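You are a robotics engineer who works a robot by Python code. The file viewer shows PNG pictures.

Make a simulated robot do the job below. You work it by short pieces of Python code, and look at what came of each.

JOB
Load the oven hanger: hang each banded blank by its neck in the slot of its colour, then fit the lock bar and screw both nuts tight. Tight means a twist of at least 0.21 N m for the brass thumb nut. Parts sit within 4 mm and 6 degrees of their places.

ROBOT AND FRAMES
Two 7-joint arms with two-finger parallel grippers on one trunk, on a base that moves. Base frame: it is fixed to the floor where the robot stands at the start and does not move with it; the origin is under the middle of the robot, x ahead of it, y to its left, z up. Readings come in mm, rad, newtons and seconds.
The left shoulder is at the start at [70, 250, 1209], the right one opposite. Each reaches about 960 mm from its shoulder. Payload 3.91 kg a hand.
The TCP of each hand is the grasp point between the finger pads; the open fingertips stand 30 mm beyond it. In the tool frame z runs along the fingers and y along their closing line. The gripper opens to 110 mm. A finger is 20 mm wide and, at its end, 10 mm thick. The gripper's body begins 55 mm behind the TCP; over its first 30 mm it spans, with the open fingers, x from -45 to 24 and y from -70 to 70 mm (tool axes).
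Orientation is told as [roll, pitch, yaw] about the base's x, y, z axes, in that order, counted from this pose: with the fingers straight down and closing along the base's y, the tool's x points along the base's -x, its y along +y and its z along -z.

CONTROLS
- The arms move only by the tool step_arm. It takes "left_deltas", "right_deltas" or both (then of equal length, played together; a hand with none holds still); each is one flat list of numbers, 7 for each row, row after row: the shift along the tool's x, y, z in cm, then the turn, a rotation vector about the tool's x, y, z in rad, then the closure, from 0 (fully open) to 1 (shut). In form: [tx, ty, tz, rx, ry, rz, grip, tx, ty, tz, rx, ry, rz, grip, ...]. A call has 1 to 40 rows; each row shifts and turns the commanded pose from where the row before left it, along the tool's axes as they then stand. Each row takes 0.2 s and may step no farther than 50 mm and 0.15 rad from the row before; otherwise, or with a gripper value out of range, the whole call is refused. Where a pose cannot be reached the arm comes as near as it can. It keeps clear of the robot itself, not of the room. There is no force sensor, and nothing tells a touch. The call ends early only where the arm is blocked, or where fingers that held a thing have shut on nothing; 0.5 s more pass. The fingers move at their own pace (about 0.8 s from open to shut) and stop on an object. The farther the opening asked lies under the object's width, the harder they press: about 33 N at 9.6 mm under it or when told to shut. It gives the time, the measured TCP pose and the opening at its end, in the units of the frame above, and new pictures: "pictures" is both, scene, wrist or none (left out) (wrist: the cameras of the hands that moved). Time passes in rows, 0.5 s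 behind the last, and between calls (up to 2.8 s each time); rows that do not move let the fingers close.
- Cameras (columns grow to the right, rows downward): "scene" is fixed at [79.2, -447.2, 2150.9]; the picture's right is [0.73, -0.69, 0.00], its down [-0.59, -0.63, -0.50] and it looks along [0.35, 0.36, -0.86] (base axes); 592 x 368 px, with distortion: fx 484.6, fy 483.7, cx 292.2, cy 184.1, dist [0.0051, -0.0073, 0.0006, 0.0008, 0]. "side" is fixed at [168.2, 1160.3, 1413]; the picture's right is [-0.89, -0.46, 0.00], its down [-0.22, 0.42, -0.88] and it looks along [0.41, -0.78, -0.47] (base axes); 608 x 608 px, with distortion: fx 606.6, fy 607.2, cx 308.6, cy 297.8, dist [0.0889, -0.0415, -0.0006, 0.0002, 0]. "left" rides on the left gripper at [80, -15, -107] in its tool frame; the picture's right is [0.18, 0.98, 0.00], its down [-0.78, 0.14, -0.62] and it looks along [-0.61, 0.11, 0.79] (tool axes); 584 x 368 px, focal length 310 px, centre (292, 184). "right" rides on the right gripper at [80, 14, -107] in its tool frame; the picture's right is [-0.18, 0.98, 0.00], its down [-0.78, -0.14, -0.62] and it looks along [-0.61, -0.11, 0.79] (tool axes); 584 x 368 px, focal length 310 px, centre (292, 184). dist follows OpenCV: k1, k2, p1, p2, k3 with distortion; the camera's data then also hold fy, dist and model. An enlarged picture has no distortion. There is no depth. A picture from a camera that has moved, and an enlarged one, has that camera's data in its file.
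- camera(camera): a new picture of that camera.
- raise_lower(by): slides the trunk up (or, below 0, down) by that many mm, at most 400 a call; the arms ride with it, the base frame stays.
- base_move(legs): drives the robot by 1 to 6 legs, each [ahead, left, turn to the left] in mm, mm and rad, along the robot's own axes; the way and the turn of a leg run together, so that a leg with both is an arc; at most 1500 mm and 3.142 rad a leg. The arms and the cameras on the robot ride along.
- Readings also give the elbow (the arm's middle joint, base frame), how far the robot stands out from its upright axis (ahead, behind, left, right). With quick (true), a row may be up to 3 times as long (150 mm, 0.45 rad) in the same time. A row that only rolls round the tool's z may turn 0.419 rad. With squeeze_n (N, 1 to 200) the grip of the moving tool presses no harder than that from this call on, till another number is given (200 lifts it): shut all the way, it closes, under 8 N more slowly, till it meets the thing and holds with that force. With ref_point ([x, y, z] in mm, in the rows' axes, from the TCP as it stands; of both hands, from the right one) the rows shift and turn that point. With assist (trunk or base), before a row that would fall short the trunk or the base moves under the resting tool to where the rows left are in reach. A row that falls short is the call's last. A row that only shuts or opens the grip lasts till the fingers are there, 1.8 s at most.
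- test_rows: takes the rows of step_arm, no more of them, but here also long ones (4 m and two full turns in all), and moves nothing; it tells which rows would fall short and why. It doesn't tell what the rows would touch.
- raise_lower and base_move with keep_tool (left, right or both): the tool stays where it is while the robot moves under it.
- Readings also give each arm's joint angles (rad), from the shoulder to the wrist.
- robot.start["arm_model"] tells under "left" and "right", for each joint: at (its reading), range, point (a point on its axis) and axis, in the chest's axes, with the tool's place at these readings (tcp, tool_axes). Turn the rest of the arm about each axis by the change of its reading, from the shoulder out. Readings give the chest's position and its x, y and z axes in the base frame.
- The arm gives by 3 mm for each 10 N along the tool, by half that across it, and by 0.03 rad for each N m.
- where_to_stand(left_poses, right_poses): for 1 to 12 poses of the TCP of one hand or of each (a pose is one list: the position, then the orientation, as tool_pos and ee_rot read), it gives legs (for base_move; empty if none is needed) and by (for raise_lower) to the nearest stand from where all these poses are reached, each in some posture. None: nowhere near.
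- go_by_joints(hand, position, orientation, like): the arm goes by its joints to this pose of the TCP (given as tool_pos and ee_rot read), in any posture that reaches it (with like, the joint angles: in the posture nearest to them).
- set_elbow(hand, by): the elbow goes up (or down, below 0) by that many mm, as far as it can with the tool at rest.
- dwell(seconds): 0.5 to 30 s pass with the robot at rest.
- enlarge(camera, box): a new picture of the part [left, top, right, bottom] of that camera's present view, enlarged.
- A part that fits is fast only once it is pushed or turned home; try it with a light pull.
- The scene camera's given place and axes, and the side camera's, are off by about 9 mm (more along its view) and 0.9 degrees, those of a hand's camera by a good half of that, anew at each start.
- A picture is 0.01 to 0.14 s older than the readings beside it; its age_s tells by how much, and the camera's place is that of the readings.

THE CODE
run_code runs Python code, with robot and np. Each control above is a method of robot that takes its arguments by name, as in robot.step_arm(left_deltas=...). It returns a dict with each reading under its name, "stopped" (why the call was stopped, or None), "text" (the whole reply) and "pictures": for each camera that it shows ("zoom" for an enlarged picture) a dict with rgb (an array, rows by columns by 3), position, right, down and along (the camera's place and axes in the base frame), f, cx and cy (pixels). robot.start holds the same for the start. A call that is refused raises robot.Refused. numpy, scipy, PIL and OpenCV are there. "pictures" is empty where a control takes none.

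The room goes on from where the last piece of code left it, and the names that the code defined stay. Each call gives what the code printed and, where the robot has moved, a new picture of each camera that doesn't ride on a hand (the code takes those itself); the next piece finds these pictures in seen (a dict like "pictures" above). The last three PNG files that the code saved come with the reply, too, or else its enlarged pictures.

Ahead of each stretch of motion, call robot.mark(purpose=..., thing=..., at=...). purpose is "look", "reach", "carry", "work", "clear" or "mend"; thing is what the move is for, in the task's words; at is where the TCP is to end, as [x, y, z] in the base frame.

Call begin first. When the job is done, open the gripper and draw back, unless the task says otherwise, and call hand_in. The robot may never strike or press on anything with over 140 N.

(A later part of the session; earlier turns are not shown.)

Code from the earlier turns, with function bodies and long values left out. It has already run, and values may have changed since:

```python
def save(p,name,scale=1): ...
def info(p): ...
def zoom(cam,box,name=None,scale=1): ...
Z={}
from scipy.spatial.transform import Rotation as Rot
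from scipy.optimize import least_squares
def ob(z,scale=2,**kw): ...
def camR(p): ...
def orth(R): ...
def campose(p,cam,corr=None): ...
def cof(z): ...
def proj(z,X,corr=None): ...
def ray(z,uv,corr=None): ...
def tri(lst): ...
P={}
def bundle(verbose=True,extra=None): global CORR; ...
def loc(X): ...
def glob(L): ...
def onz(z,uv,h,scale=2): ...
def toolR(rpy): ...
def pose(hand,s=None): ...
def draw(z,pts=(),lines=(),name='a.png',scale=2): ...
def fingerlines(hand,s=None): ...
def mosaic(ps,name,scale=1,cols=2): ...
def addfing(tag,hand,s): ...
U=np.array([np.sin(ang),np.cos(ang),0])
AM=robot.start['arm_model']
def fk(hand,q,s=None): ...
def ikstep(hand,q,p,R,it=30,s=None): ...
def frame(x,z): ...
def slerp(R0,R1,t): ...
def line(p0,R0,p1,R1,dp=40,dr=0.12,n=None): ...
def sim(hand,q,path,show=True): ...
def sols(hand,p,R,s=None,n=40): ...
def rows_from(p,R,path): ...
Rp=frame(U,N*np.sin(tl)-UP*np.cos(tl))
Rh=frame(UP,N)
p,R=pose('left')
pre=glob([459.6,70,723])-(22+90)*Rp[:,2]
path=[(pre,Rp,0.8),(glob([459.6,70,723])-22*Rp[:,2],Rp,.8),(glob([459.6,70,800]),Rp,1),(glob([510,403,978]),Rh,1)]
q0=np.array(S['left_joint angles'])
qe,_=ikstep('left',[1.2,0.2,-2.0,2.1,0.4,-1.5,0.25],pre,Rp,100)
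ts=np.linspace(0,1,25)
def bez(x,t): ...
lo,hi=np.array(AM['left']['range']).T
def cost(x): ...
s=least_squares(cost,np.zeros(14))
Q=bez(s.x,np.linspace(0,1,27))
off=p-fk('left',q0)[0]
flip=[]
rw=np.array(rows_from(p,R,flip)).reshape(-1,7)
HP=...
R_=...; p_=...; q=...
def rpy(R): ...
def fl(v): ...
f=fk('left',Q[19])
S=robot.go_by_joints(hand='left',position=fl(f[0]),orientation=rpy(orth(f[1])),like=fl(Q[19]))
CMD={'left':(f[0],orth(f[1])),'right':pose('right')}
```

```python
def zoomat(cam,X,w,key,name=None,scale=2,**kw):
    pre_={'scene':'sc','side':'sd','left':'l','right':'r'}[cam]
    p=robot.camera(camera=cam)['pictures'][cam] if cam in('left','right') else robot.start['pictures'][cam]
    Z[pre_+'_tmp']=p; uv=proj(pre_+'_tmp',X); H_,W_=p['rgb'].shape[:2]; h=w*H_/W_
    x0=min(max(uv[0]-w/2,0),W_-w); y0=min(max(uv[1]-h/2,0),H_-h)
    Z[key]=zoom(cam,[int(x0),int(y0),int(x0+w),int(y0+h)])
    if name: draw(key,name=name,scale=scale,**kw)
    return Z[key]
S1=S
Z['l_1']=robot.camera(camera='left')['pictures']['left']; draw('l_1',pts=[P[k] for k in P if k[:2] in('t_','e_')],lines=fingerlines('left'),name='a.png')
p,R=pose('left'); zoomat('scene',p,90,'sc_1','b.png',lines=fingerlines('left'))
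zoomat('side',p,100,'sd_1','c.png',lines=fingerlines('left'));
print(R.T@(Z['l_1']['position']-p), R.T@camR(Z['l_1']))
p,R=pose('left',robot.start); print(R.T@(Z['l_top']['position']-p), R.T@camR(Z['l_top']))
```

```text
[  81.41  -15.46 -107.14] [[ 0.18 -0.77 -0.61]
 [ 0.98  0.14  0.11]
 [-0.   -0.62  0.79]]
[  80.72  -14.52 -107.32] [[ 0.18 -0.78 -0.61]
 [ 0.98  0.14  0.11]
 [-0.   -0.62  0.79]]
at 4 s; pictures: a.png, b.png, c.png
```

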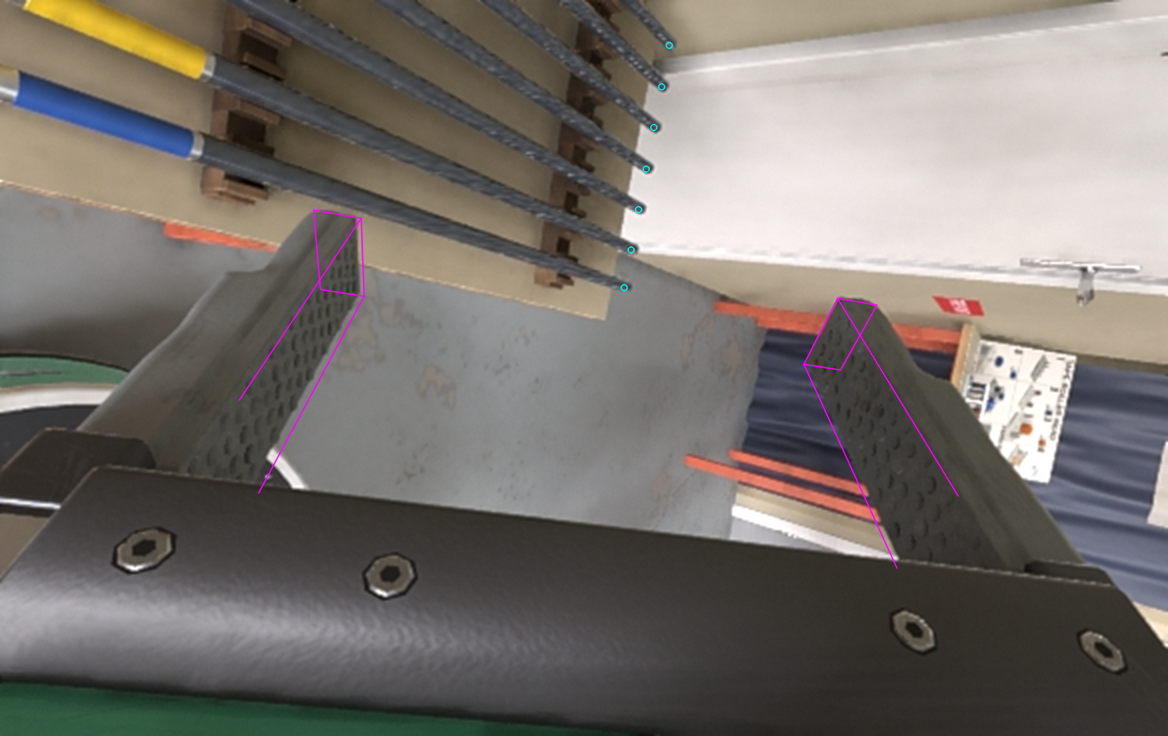

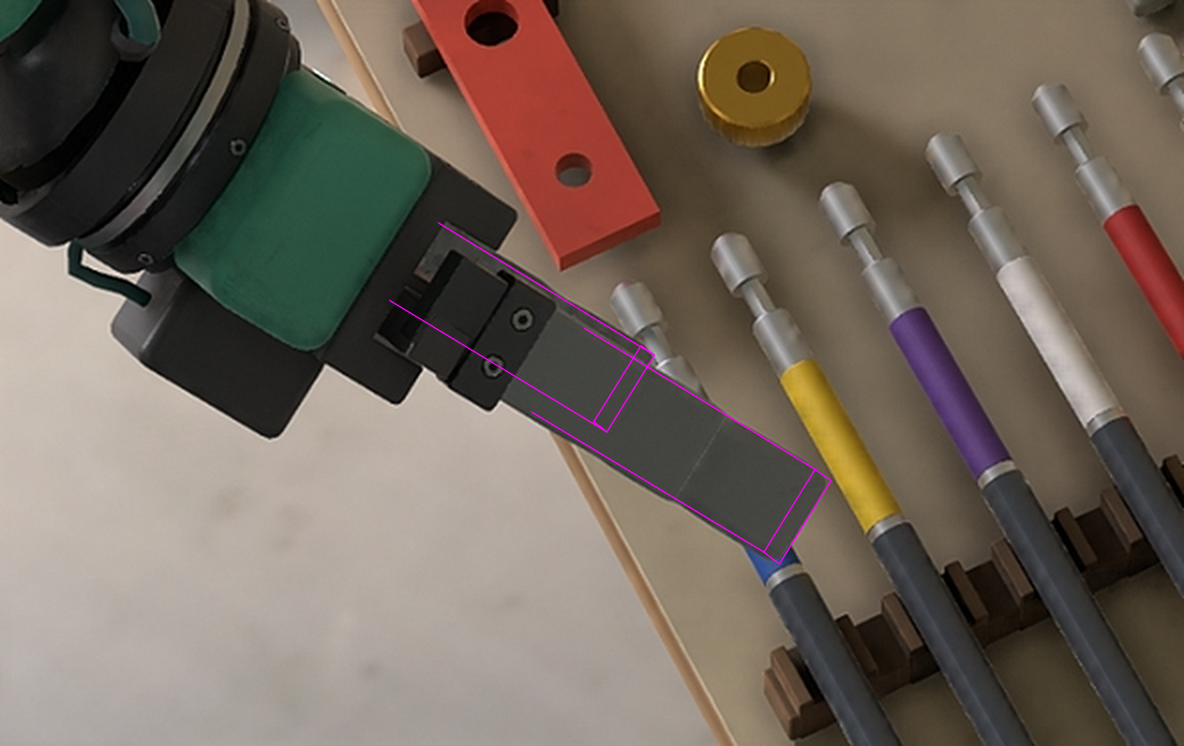

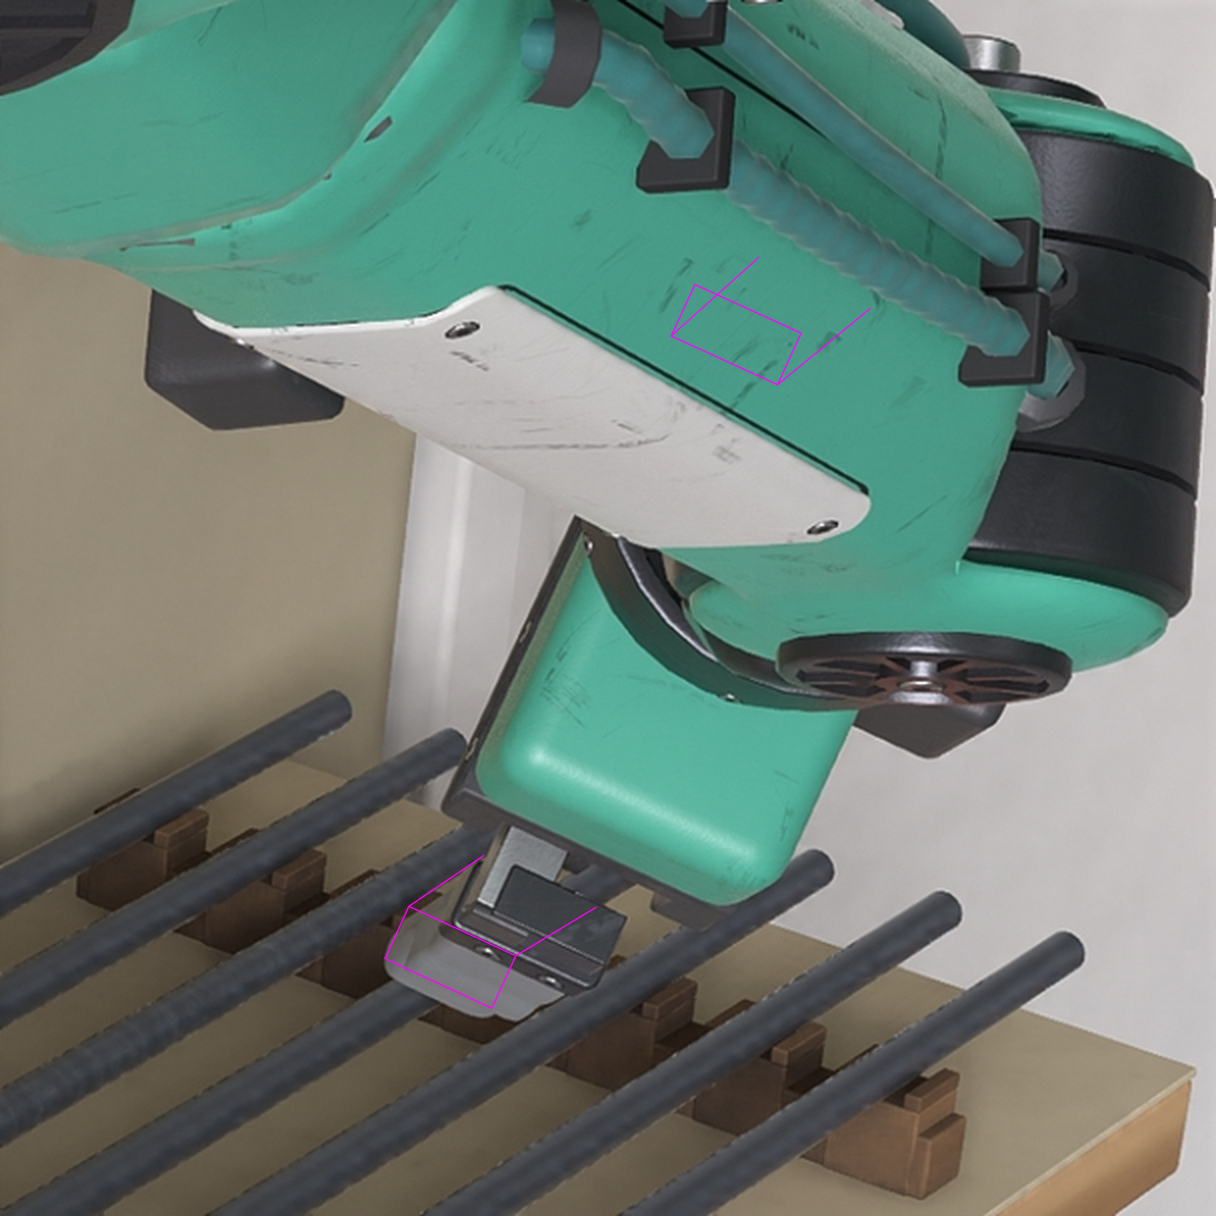

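```python
GR={'left':0.0,'right':0.0}
def gap2g(mm): return 1-mm/110
def run(hand,path,pictures=None,verbose=True,**kw):
    global S
    for i in range(0,len(path),40):
        part=path[i:i+40]; a={hand+'_deltas':rows_from(*CMD[hand],part)}; a.update(kw)
        if pictures: a['pictures']=pictures
        S=robot.step_arm(**a); CMD[hand]=(part[-1][0].copy(),part[-1][1].copy()); GR[hand]=part[-1][2]
        p,R=pose(hand)
        if verbose: print('t',S['time_s'],'rows',len(part),'tcp',loc(p),'err',loc(p-CMD[hand][0]),'rot mrad',1000*loc(Rot.from_matrix(R@CMD[hand][1].T).as_rotvec()),'gap',S[hand+'_finger_gap'],'q',np.array(S[hand+'_joint angles']),'elb',loc(S[hand+'_elbow']).round())
        if S['stopped']:
            print('STOPPED',S['stopped'],S['text']); CMD[hand]=pose(hand); raise RuntimeError('stopped')
    return S
def smooth(way,blend=25,dp=42,dr=0.135,v0=0.4,v1=0.25,acc=0.35):
    # way: list of (p,R,g[,max mm per row on the leg to it]); corners rounded, speed eased
    D=[];L=[]
    for a,b in zip(way[:-1],way[1:]):
        lim=b[3] if len(b)>3 else dp
        n=max(2,int(max(np.linalg.norm(b[0]-a[0]),Rot.from_matrix(a[1].T@b[1]).magnitude()*dp/dr)))
        for k in range(n): D.append(np.r_[a[0]+(b[0]-a[0])*k/n,slerp(a[1],b[1],k/n).ravel(),a[2]+(b[2]-a[2])*k/n]);L.append(lim)
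    b=way[-1]; D.append(np.r_[b[0],b[1].ravel(),b[2]]);L.append(L[-1]); D=np.array(D); n=len(D)
    E=np.array([D[i-min(blend,i,n-1-i):i+min(blend,i,n-1-i)+1].mean(0) for i in range(n)])
    Rs=[orth(e[3:12].reshape(3,3)) for e in E]
    c=np.r_[0,np.cumsum([max(np.linalg.norm(E[i+1,:3]-E[i,:3])/L[i],Rot.from_matrix(Rs[i].T@Rs[i+1]).magnitude()/dr,1e-6) for i in range(n-1)])]
    m=1
    while True:
        v=np.minimum(1,np.minimum(v0+acc*np.arange(m),v1+acc*np.arange(m)[::-1]))
        if v.sum()>=c[-1]: break
        m+=1
    out=[]
    for s_ in np.cumsum(v)/v.sum()*c[-1]:
        e=np.array([np.interp(s_,c,E[:,j]) for j in range(13)]); out.append((e[:3],orth(e[3:12].reshape(3,3)),float(np.clip(e[12],0,1))))
    return out
def here(hand): return (CMD[hand][0],CMD[hand][1],GR[hand])
def test(hand,path): return robot.test_rows(**{hand+'_deltas':rows_from(*CMD[hand],path)})['text']
ROD={c:(loc(P['t_'+c]),loc(P['e_'+c])) for c in('blue','yellow','purple','white','red','orange','green')}
GU=75; DZ=22; GO=gap2g(24)
def rodpt(c):
    a,b=ROD[c]; return a+(b-a)*(GU-a[1])/(b[1]-a[1])
pg=glob(rodpt('blue'))-DZ*Rp[:,2]
path=smooth([here('left'),(pg-75*Rp[:,2],Rp,GO),(pg-25*Rp[:,2],Rp,GO)])
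print(len(path),test('left',path))
run('left',path)
def rodlines(c,r=5):
    a,b=ROD[c]; return [[glob(a+(b-a)*t) for t in np.linspace(0,1,5)]]
Z['l_2']=robot.camera(camera='left')['pictures']['left']; draw('l_2',lines=fingerlines('left')+sum([rodlines(c) for c in ROD],[]),name='a.png')
zoomat('scene',pg,90,'sc_2','b.png',lines=fingerlines('left')); zoomat('side',pg,100,'sd_2','c.png',lines=fingerlines('left')); S2=S
```

```text
13 every row is in reach
t 7.4 rows 13 tcp [431.57  75.38 762.4 ] err [-1.07  0.38  1.04] rot mrad [-0.    0.87  0.75] gap 24.0 q [ 1.12  0.24 -1.98  1.93  0.32 -1.36  0.18] elb [ 315.  428. 1028.]
at 7 s; pictures: scene, side, a.png, b.png, c.png
```

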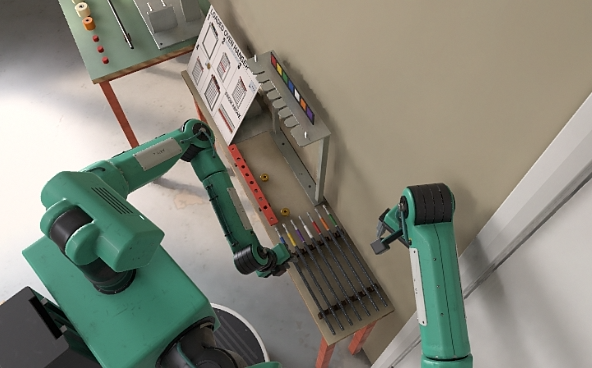

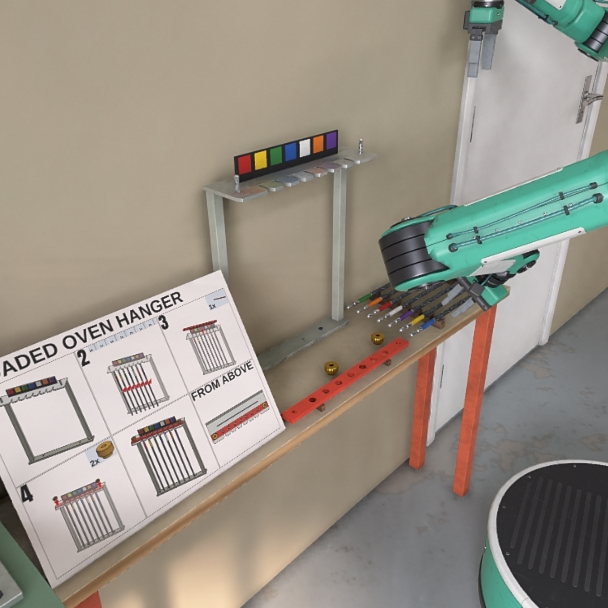

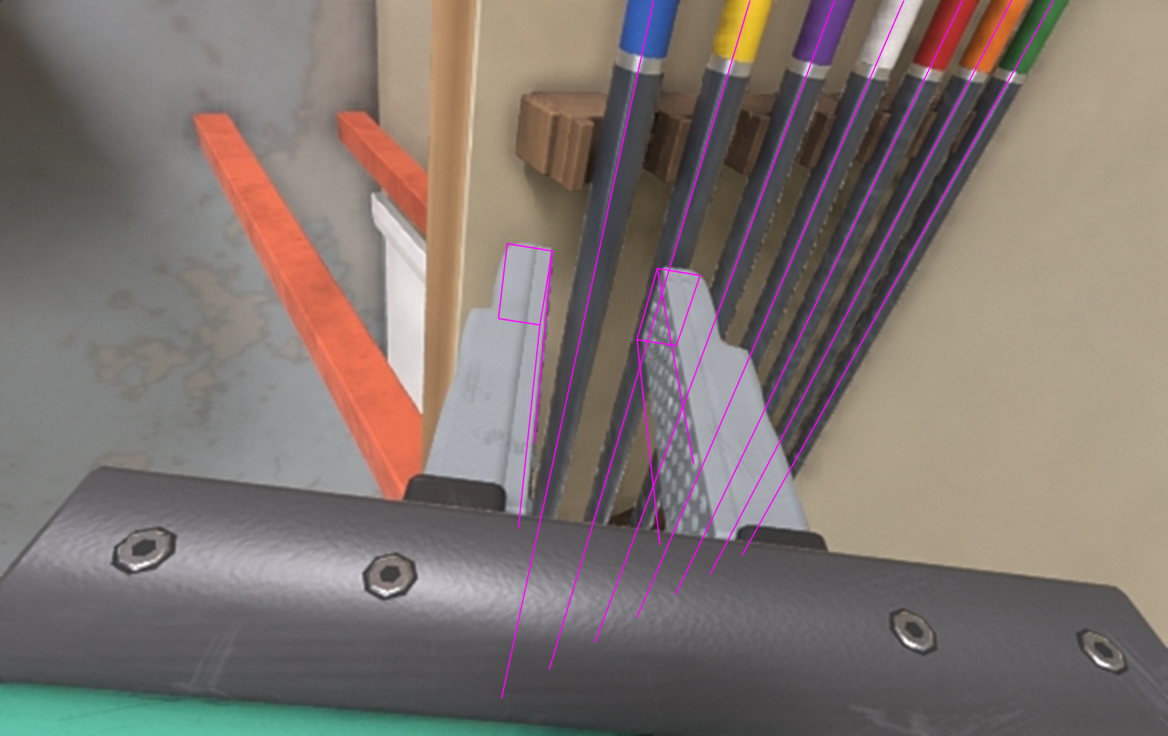

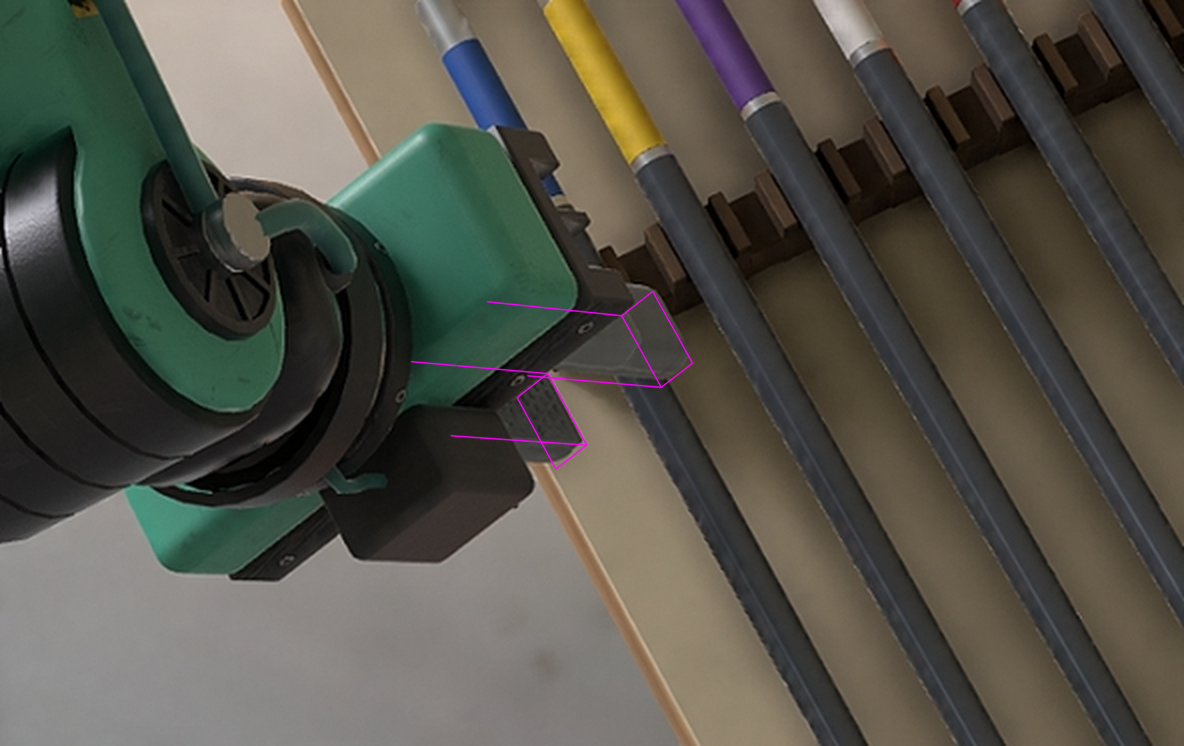

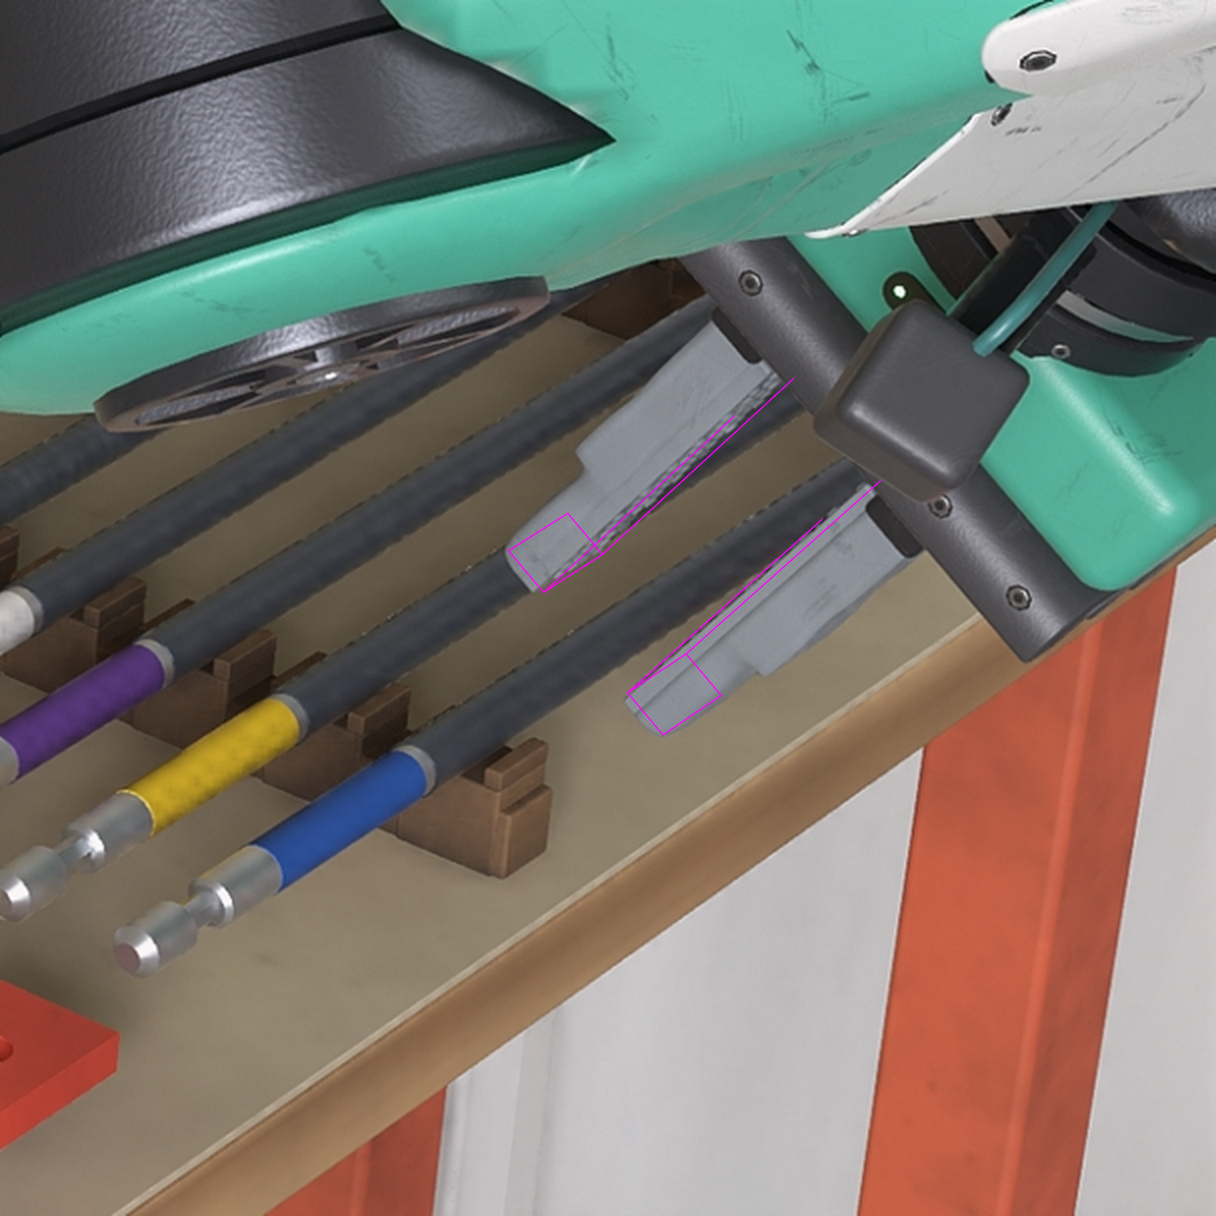

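```python
zoomat('side',glob([583,270,1110]),100,'sd_studR','c.png')
zoomat('scene',glob([583,520,1110]),90,'sc_studL')
path=smooth([here('left'),(pg,Rp,GO,20)])+[(pg,Rp,GO),(pg,Rp,1.0)]
run('left',path)
Z['l_3']=robot.camera(camera='left')['pictures']['left']; draw('l_3',lines=fingerlines('left')+sum([rodlines(c) for c in ROD],[]),name='a.png')
zoomat('side',pg,100,'sd_3','b.png',lines=fingerlines('left')+rodlines('blue'),pts=[P['t_blue']]); S3=S
print(S['text'])
```

```text
t 8.8 rows 5 tcp [446.5   75.93 740.8 ] err [-0.48  0.93 -0.08] rot mrad [2.   0.87 0.75] gap 9.8 q [ 1.09  0.23 -1.98  1.86  0.31 -1.31  0.16] elb [ 311.  424. 1019.]
time_s: 8.8
left_tool_pos: [450.1, -50.4, 740.8]
left_ee_rot: [0.61, 0.002, -1.85]
left_finger_gap: 9.8
left_joint angles: [1.094, 0.227, -1.981, 1.859, 0.311, -1.309, 0.164]
left_elbow: [415.7, 321.5, 1018.8]
right_tool_pos: [516.8, -323.1, 1225.8]
right_ee_rot: [0.002, 0.0, 0.0]
right_finger_gap: 109.9
right_joint angles: [1.752, 1.002, -1.234, 1.859, -1.321, 2.005, -2.213]
right_elbow: [298.4, -577.5, 1255.8]
left joints allow a turn about the tool's z of: [3.84, -4.189]
trunk travel left (down, up): [-644.0, 296.0]
robot x, y, heading: [-2.2, -0.6, -0.003]
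stands out: [573.0, 290.0, 391.0, 659.0]
chest position: [4.1, -2.2, 1209.2]
chest axes: [[1.0, 0.0, -0.0036], [0.0, 1.0, 0.0013], [0.0036, -0.0013, 1.0]]
at 9 s; pictures: scene, side, c.png, a.png, b.png
```

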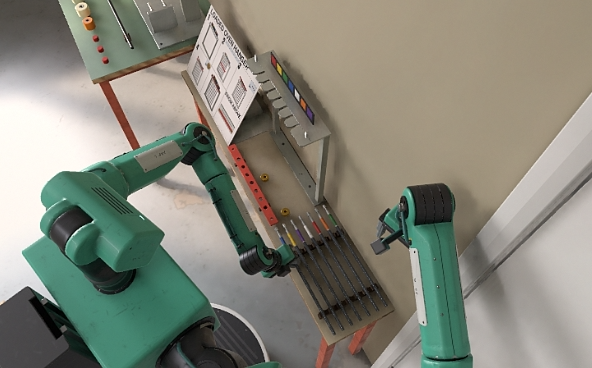

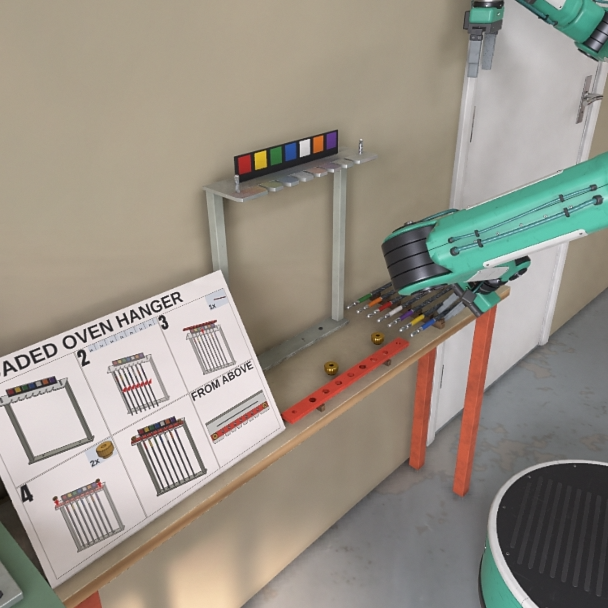

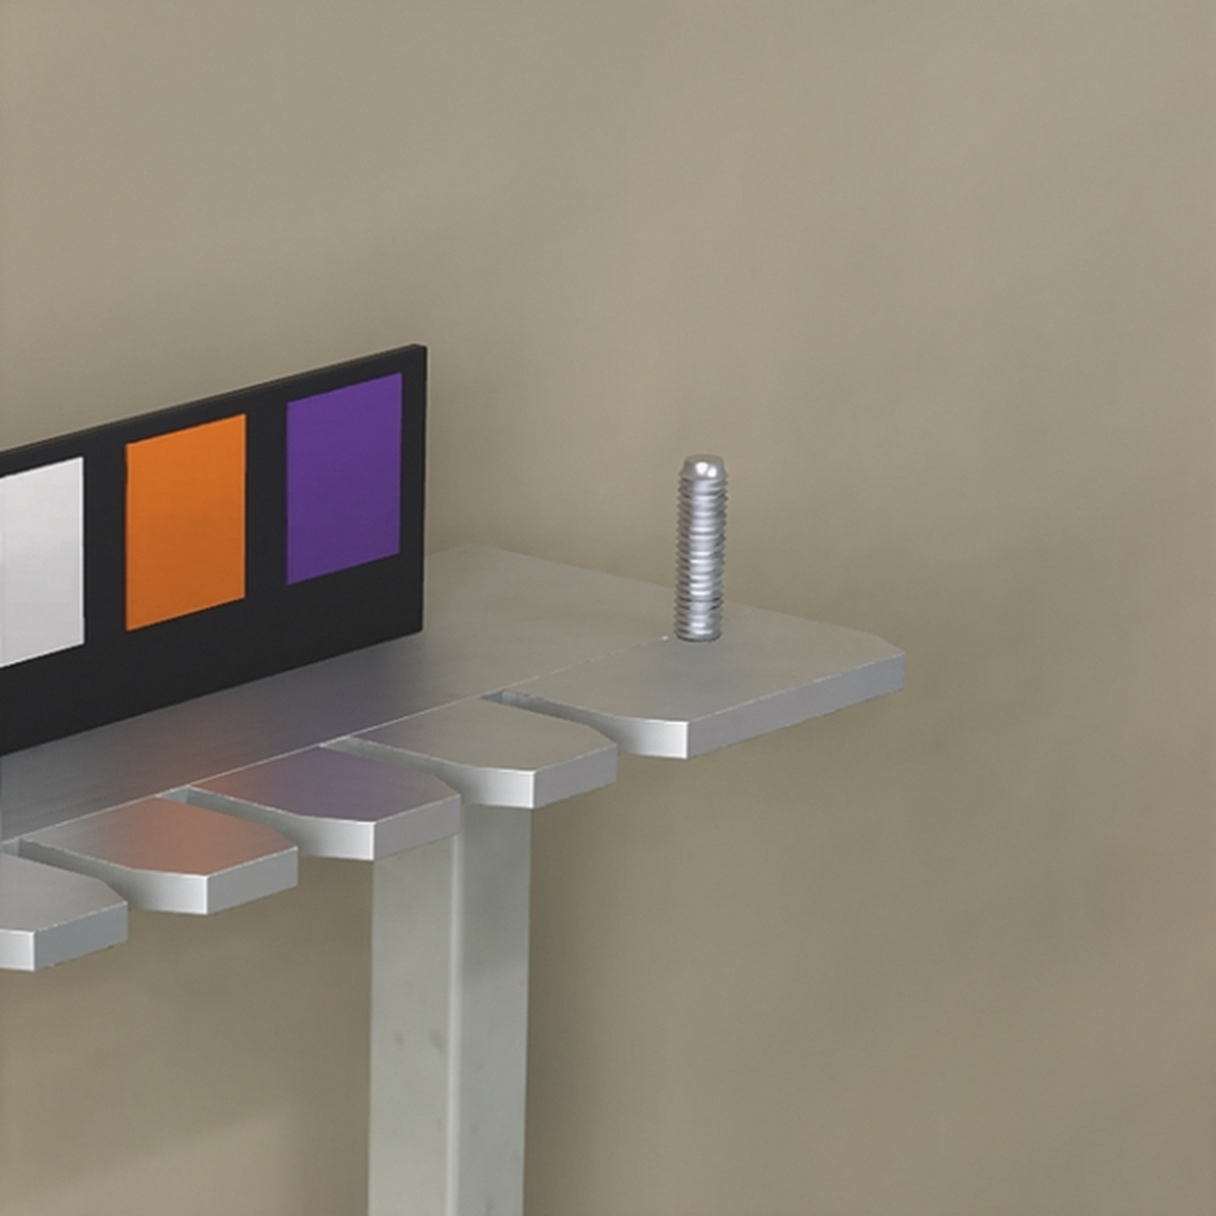

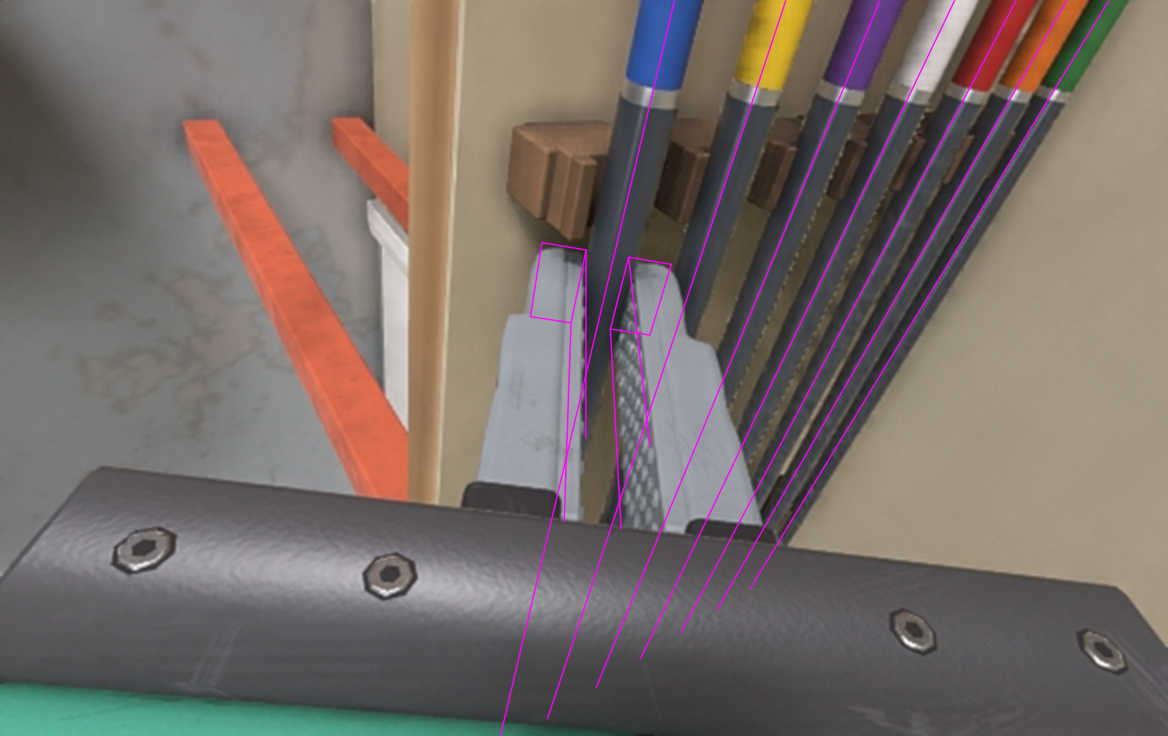

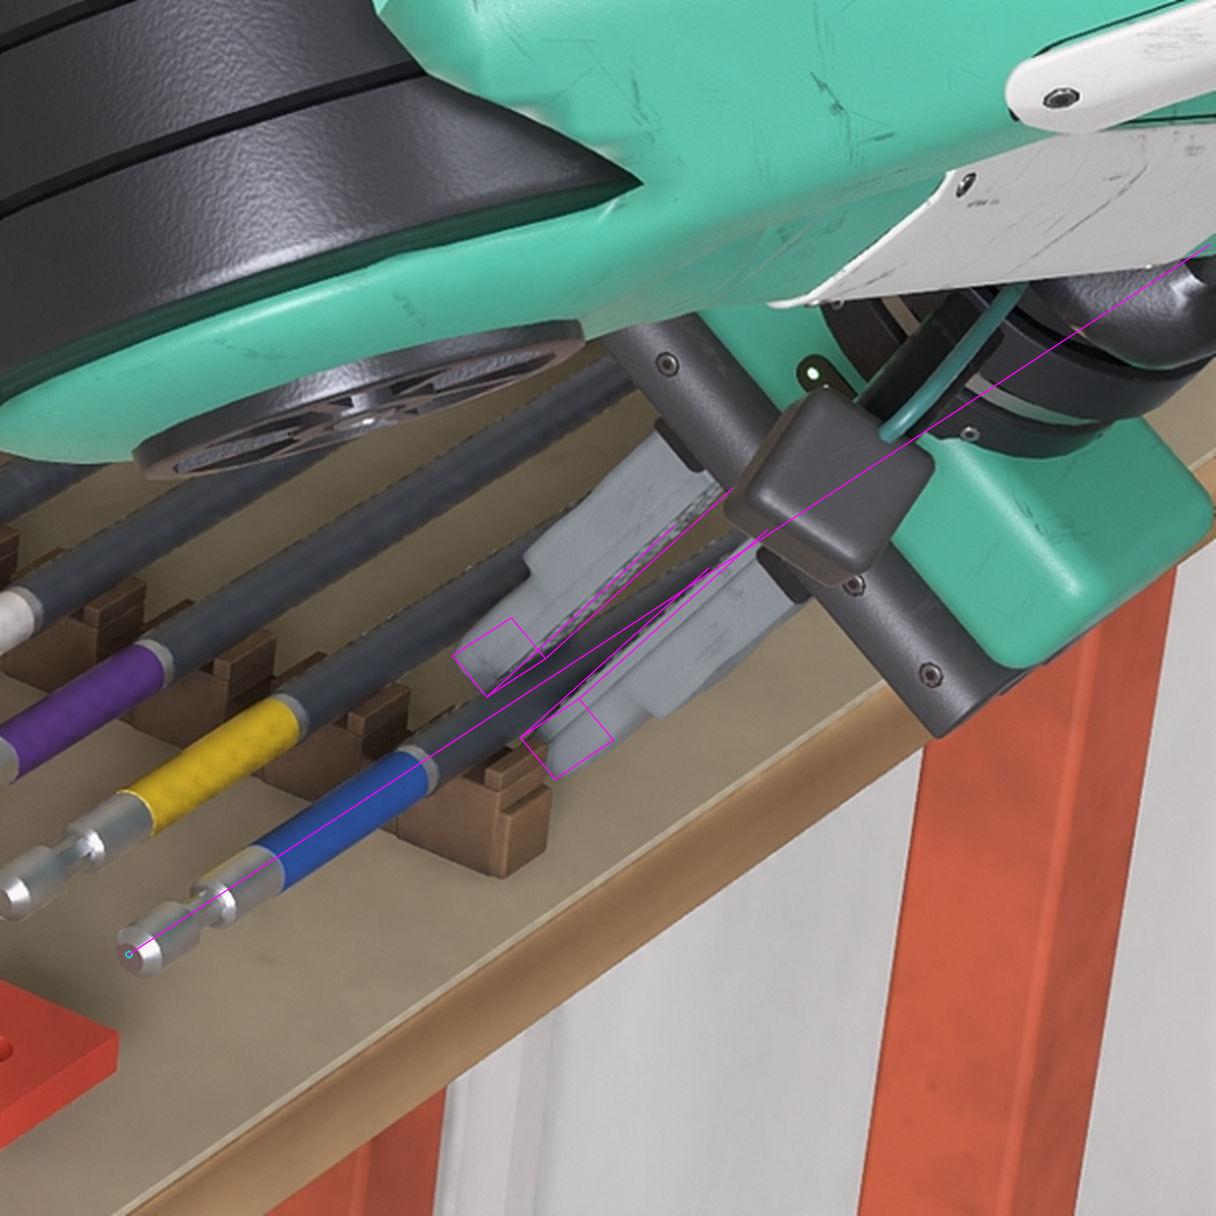

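```python
ZT=698.6; ZP=1098.6; U0=403.3
SLOT={c:U0+36*(3-i) for i,c in enumerate(['red','yellow','green','blue','white','orange','purple'])}
BOX={'table':([433,-200,660],[666,1000,ZT]),'wall':([666,-2000,0],[800,2000,2500]),'plate':([553,228,ZP-6],[648,578,ZP]),
     'postR':([622,236,ZT],[648,262,ZP]),'postL':([622,544,ZT],[648,570,ZP]),'board':([616,275,ZP],[621,531,1145]),'bar':([448,228,ZT],[478,579,718.5]),
     'nutA':([500,236,ZT],[531,267,717.5]),'nutB':([498,389,ZT],[529,419,717.5]),'sheet':([440,580,ZT],[666,1000,990]),'rack':([440,-172,ZT],[650,212,729])}
HP=np.array([[x,y,z] for x in(-24,24) for y in(-60,60) for z in(-55,-105)]+[[-48,y,z] for y in(-22,22) for z in(-70,-105)]+[[x,y,z] for x in(-10,10) for y in(-22,22) for z in(30,0)]+[[108,y,-118] for y in(0,-35)]+[[88,y,-96] for y in(0,-35)]+[[55*np.cos(a),55*np.sin(a),z] for a in np.arange(0,6.28,.5) for z in(-150,-230)])
def clear(path,start,objpts,skip=0,HPs=None):
    res={}; full=[start]+list(path)
    for i in range(skip,len(full)-1):
        for p,R in line(full[i][0],full[i][1],full[i+1][0],full[i+1][1],n=3):
            for nm,pts in(('obj',objpts),('hand',HP if HPs is None else HPs)):
                if pts is None: continue
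                X=loc(p+pts@R.T)
                for b,(l,h) in BOX.items():
                    d=np.linalg.norm(np.maximum(0,np.maximum(np.array(l)-X,X-np.array(h))),axis=1).min()
                    if d<res.get((nm,b),(1e9,))[0]: res[(nm,b)]=(round(float(d),1),i)
    return {k:v for k,v in res.items() if v[0]<45}
RODP=np.array([[x,0,DZ] for x in np.linspace(-247,137,60)])
ZH=ZP-3-118.3
def at(L,R): return glob(L)-DZ*R[:,2]
def carry_path(c,npre=535,corr=np.zeros(3),Rh_=None):
    Rh_=Rh if Rh_ is None else Rh_
    r=rodpt(c); u=SLOT[c]; Rm=slerp(Rp,Rh_,0.45)
    way=[here('left'),(at(r+[0,0,45],Rp),Rp,1,30),(at([500,GU+0.35*(u-GU),955],Rm),Rm,1),(at([500,u-10,ZH+30],Rh_),Rh_,1),(at(np.array([npre,u,ZH])+corr,Rh_),Rh_,1,30)]
    return smooth(way,blend=30)
path=carry_path('blue'); print(len(path),test('left',path)); print(clear(path,here('left'),RODP,skip=2))
```

```text
18 every row is in reach
{('obj', 'table'): (31.7, 17), ('obj', 'plate'): (18.0, 17), ('obj', 'bar'): (35.1, 13), ('obj', 'nutA'): (44.9, 13), ('obj', 'nutB'): (14.1, 17), ('obj', 'rack'): (27.7, 12), ('hand', 'rack'): (19.8, 2)}
at 9 s; pictures: scene, side
```

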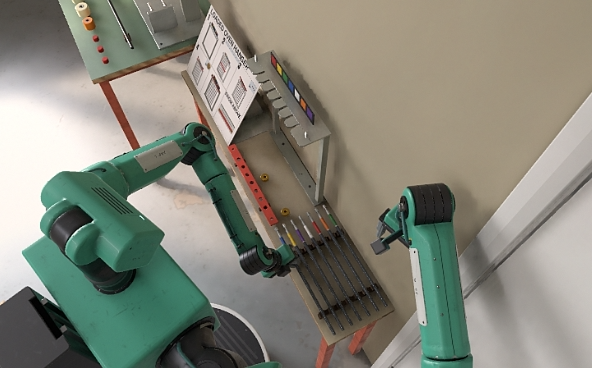

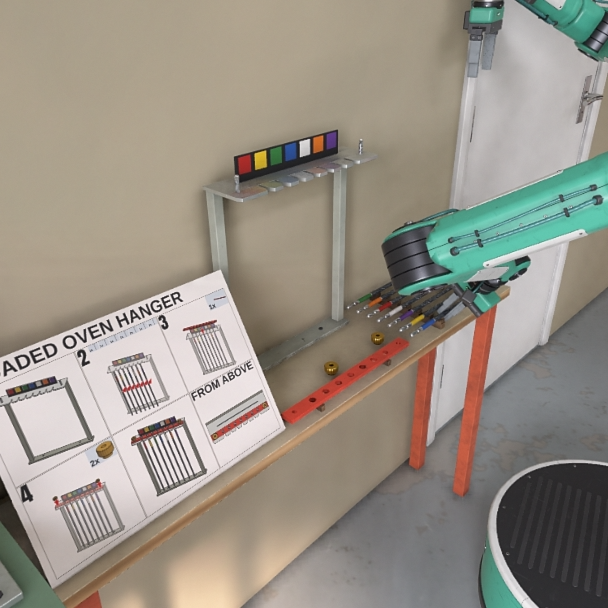

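```python
robot.mark(purpose='carry',thing='blue blank',at=fl(at([583.7,SLOT['blue'],ZH-2],Rh)))
run('left',path[:3])
def heldrod():
    p,R=pose('left'); return [[p+R@np.array([x,0,DZ]) for x in(-246.6,137.3)]]
zoomat('side',pose('left')[0],140,'sd_4','a.png',lines=heldrod()); zoomat('scene',pose('left')[0]-40*U,210,'sc_4','b.png',lines=heldrod());
```

```text
t 9.9 rows 3 tcp [452.03  89.27 809.5 ] err [0.6  0.01 0.37] rot mrad [ 7.61  0.29 -0.45] gap 9.7 q [ 1.22  0.24 -1.96  1.99  0.39 -1.44  0.1 ] elb [ 331.  436. 1067.]
at 10 s; pictures: scene, side, a.png, b.png
```

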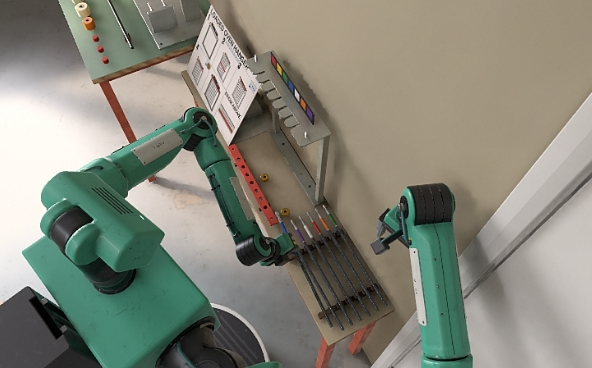

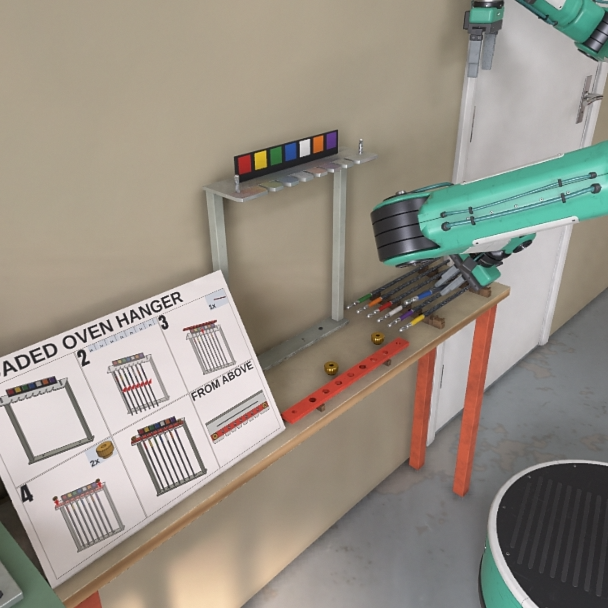

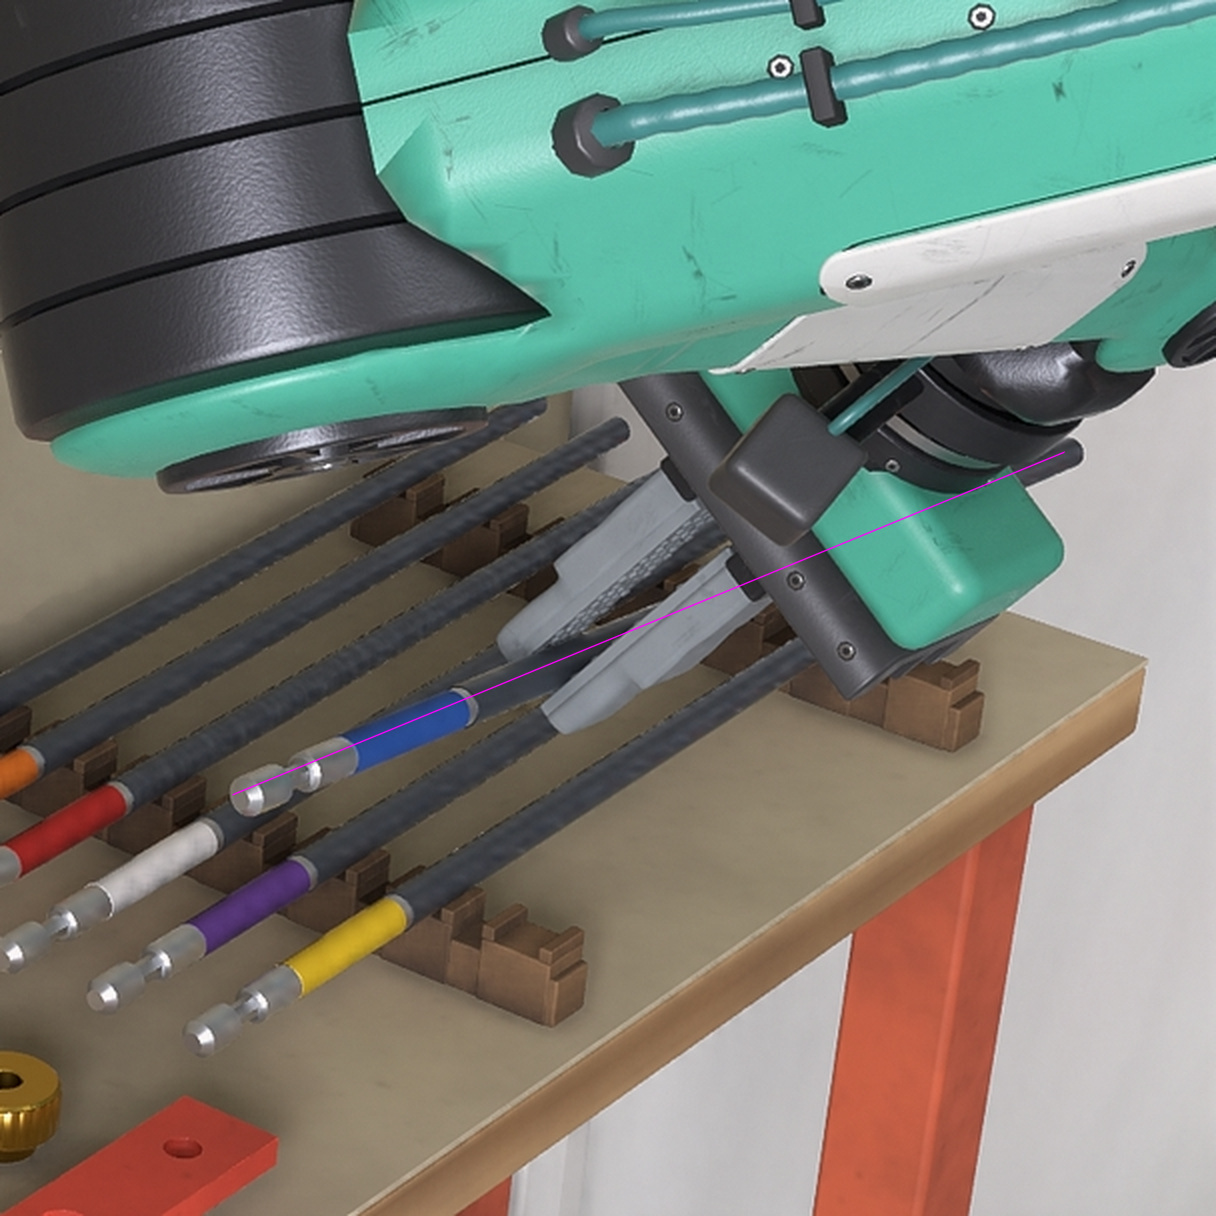

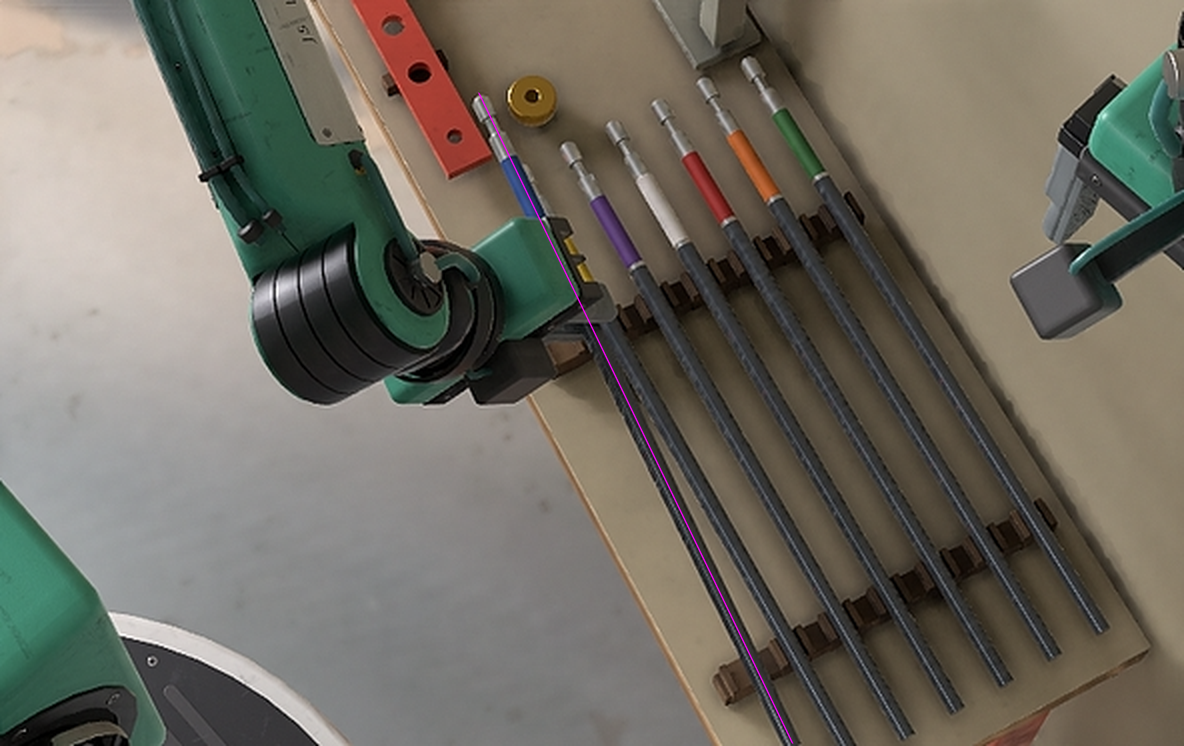

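```python
run('left',path[3:])
def lookhead(c,n=545,show=True):
    X=glob([n+10,SLOT[c],ZP-5]); p,R=pose('left'); pts=[p+R@np.array([x,0,DZ]) for x in(137.3,123.3,113.3)]
    zoomat('side',X,100,'sd_h','a.png' if show else None,pts=pts); zoomat('scene',X,90,'sc_h','b.png' if show else None,pts=pts)
lookhead('blue')
Z['l_h']=robot.camera(camera='left')['pictures']['left']; draw('l_h',lines=heldrod(),name='c.png')
```

```text
t 13.4 rows 15 tcp [509.6  402.58 978.9 ] err [-3.4  -0.72  1.6 ] rot mrad [-0.06  2.8   2.36] gap 9.7 q [ 1.47  1.03 -2.15  2.1  -0.8  -1.03 -0.94] elb [ 115.  646. 1176.]
at 13 s; pictures: scene, side, a.png, b.png, c.png
```

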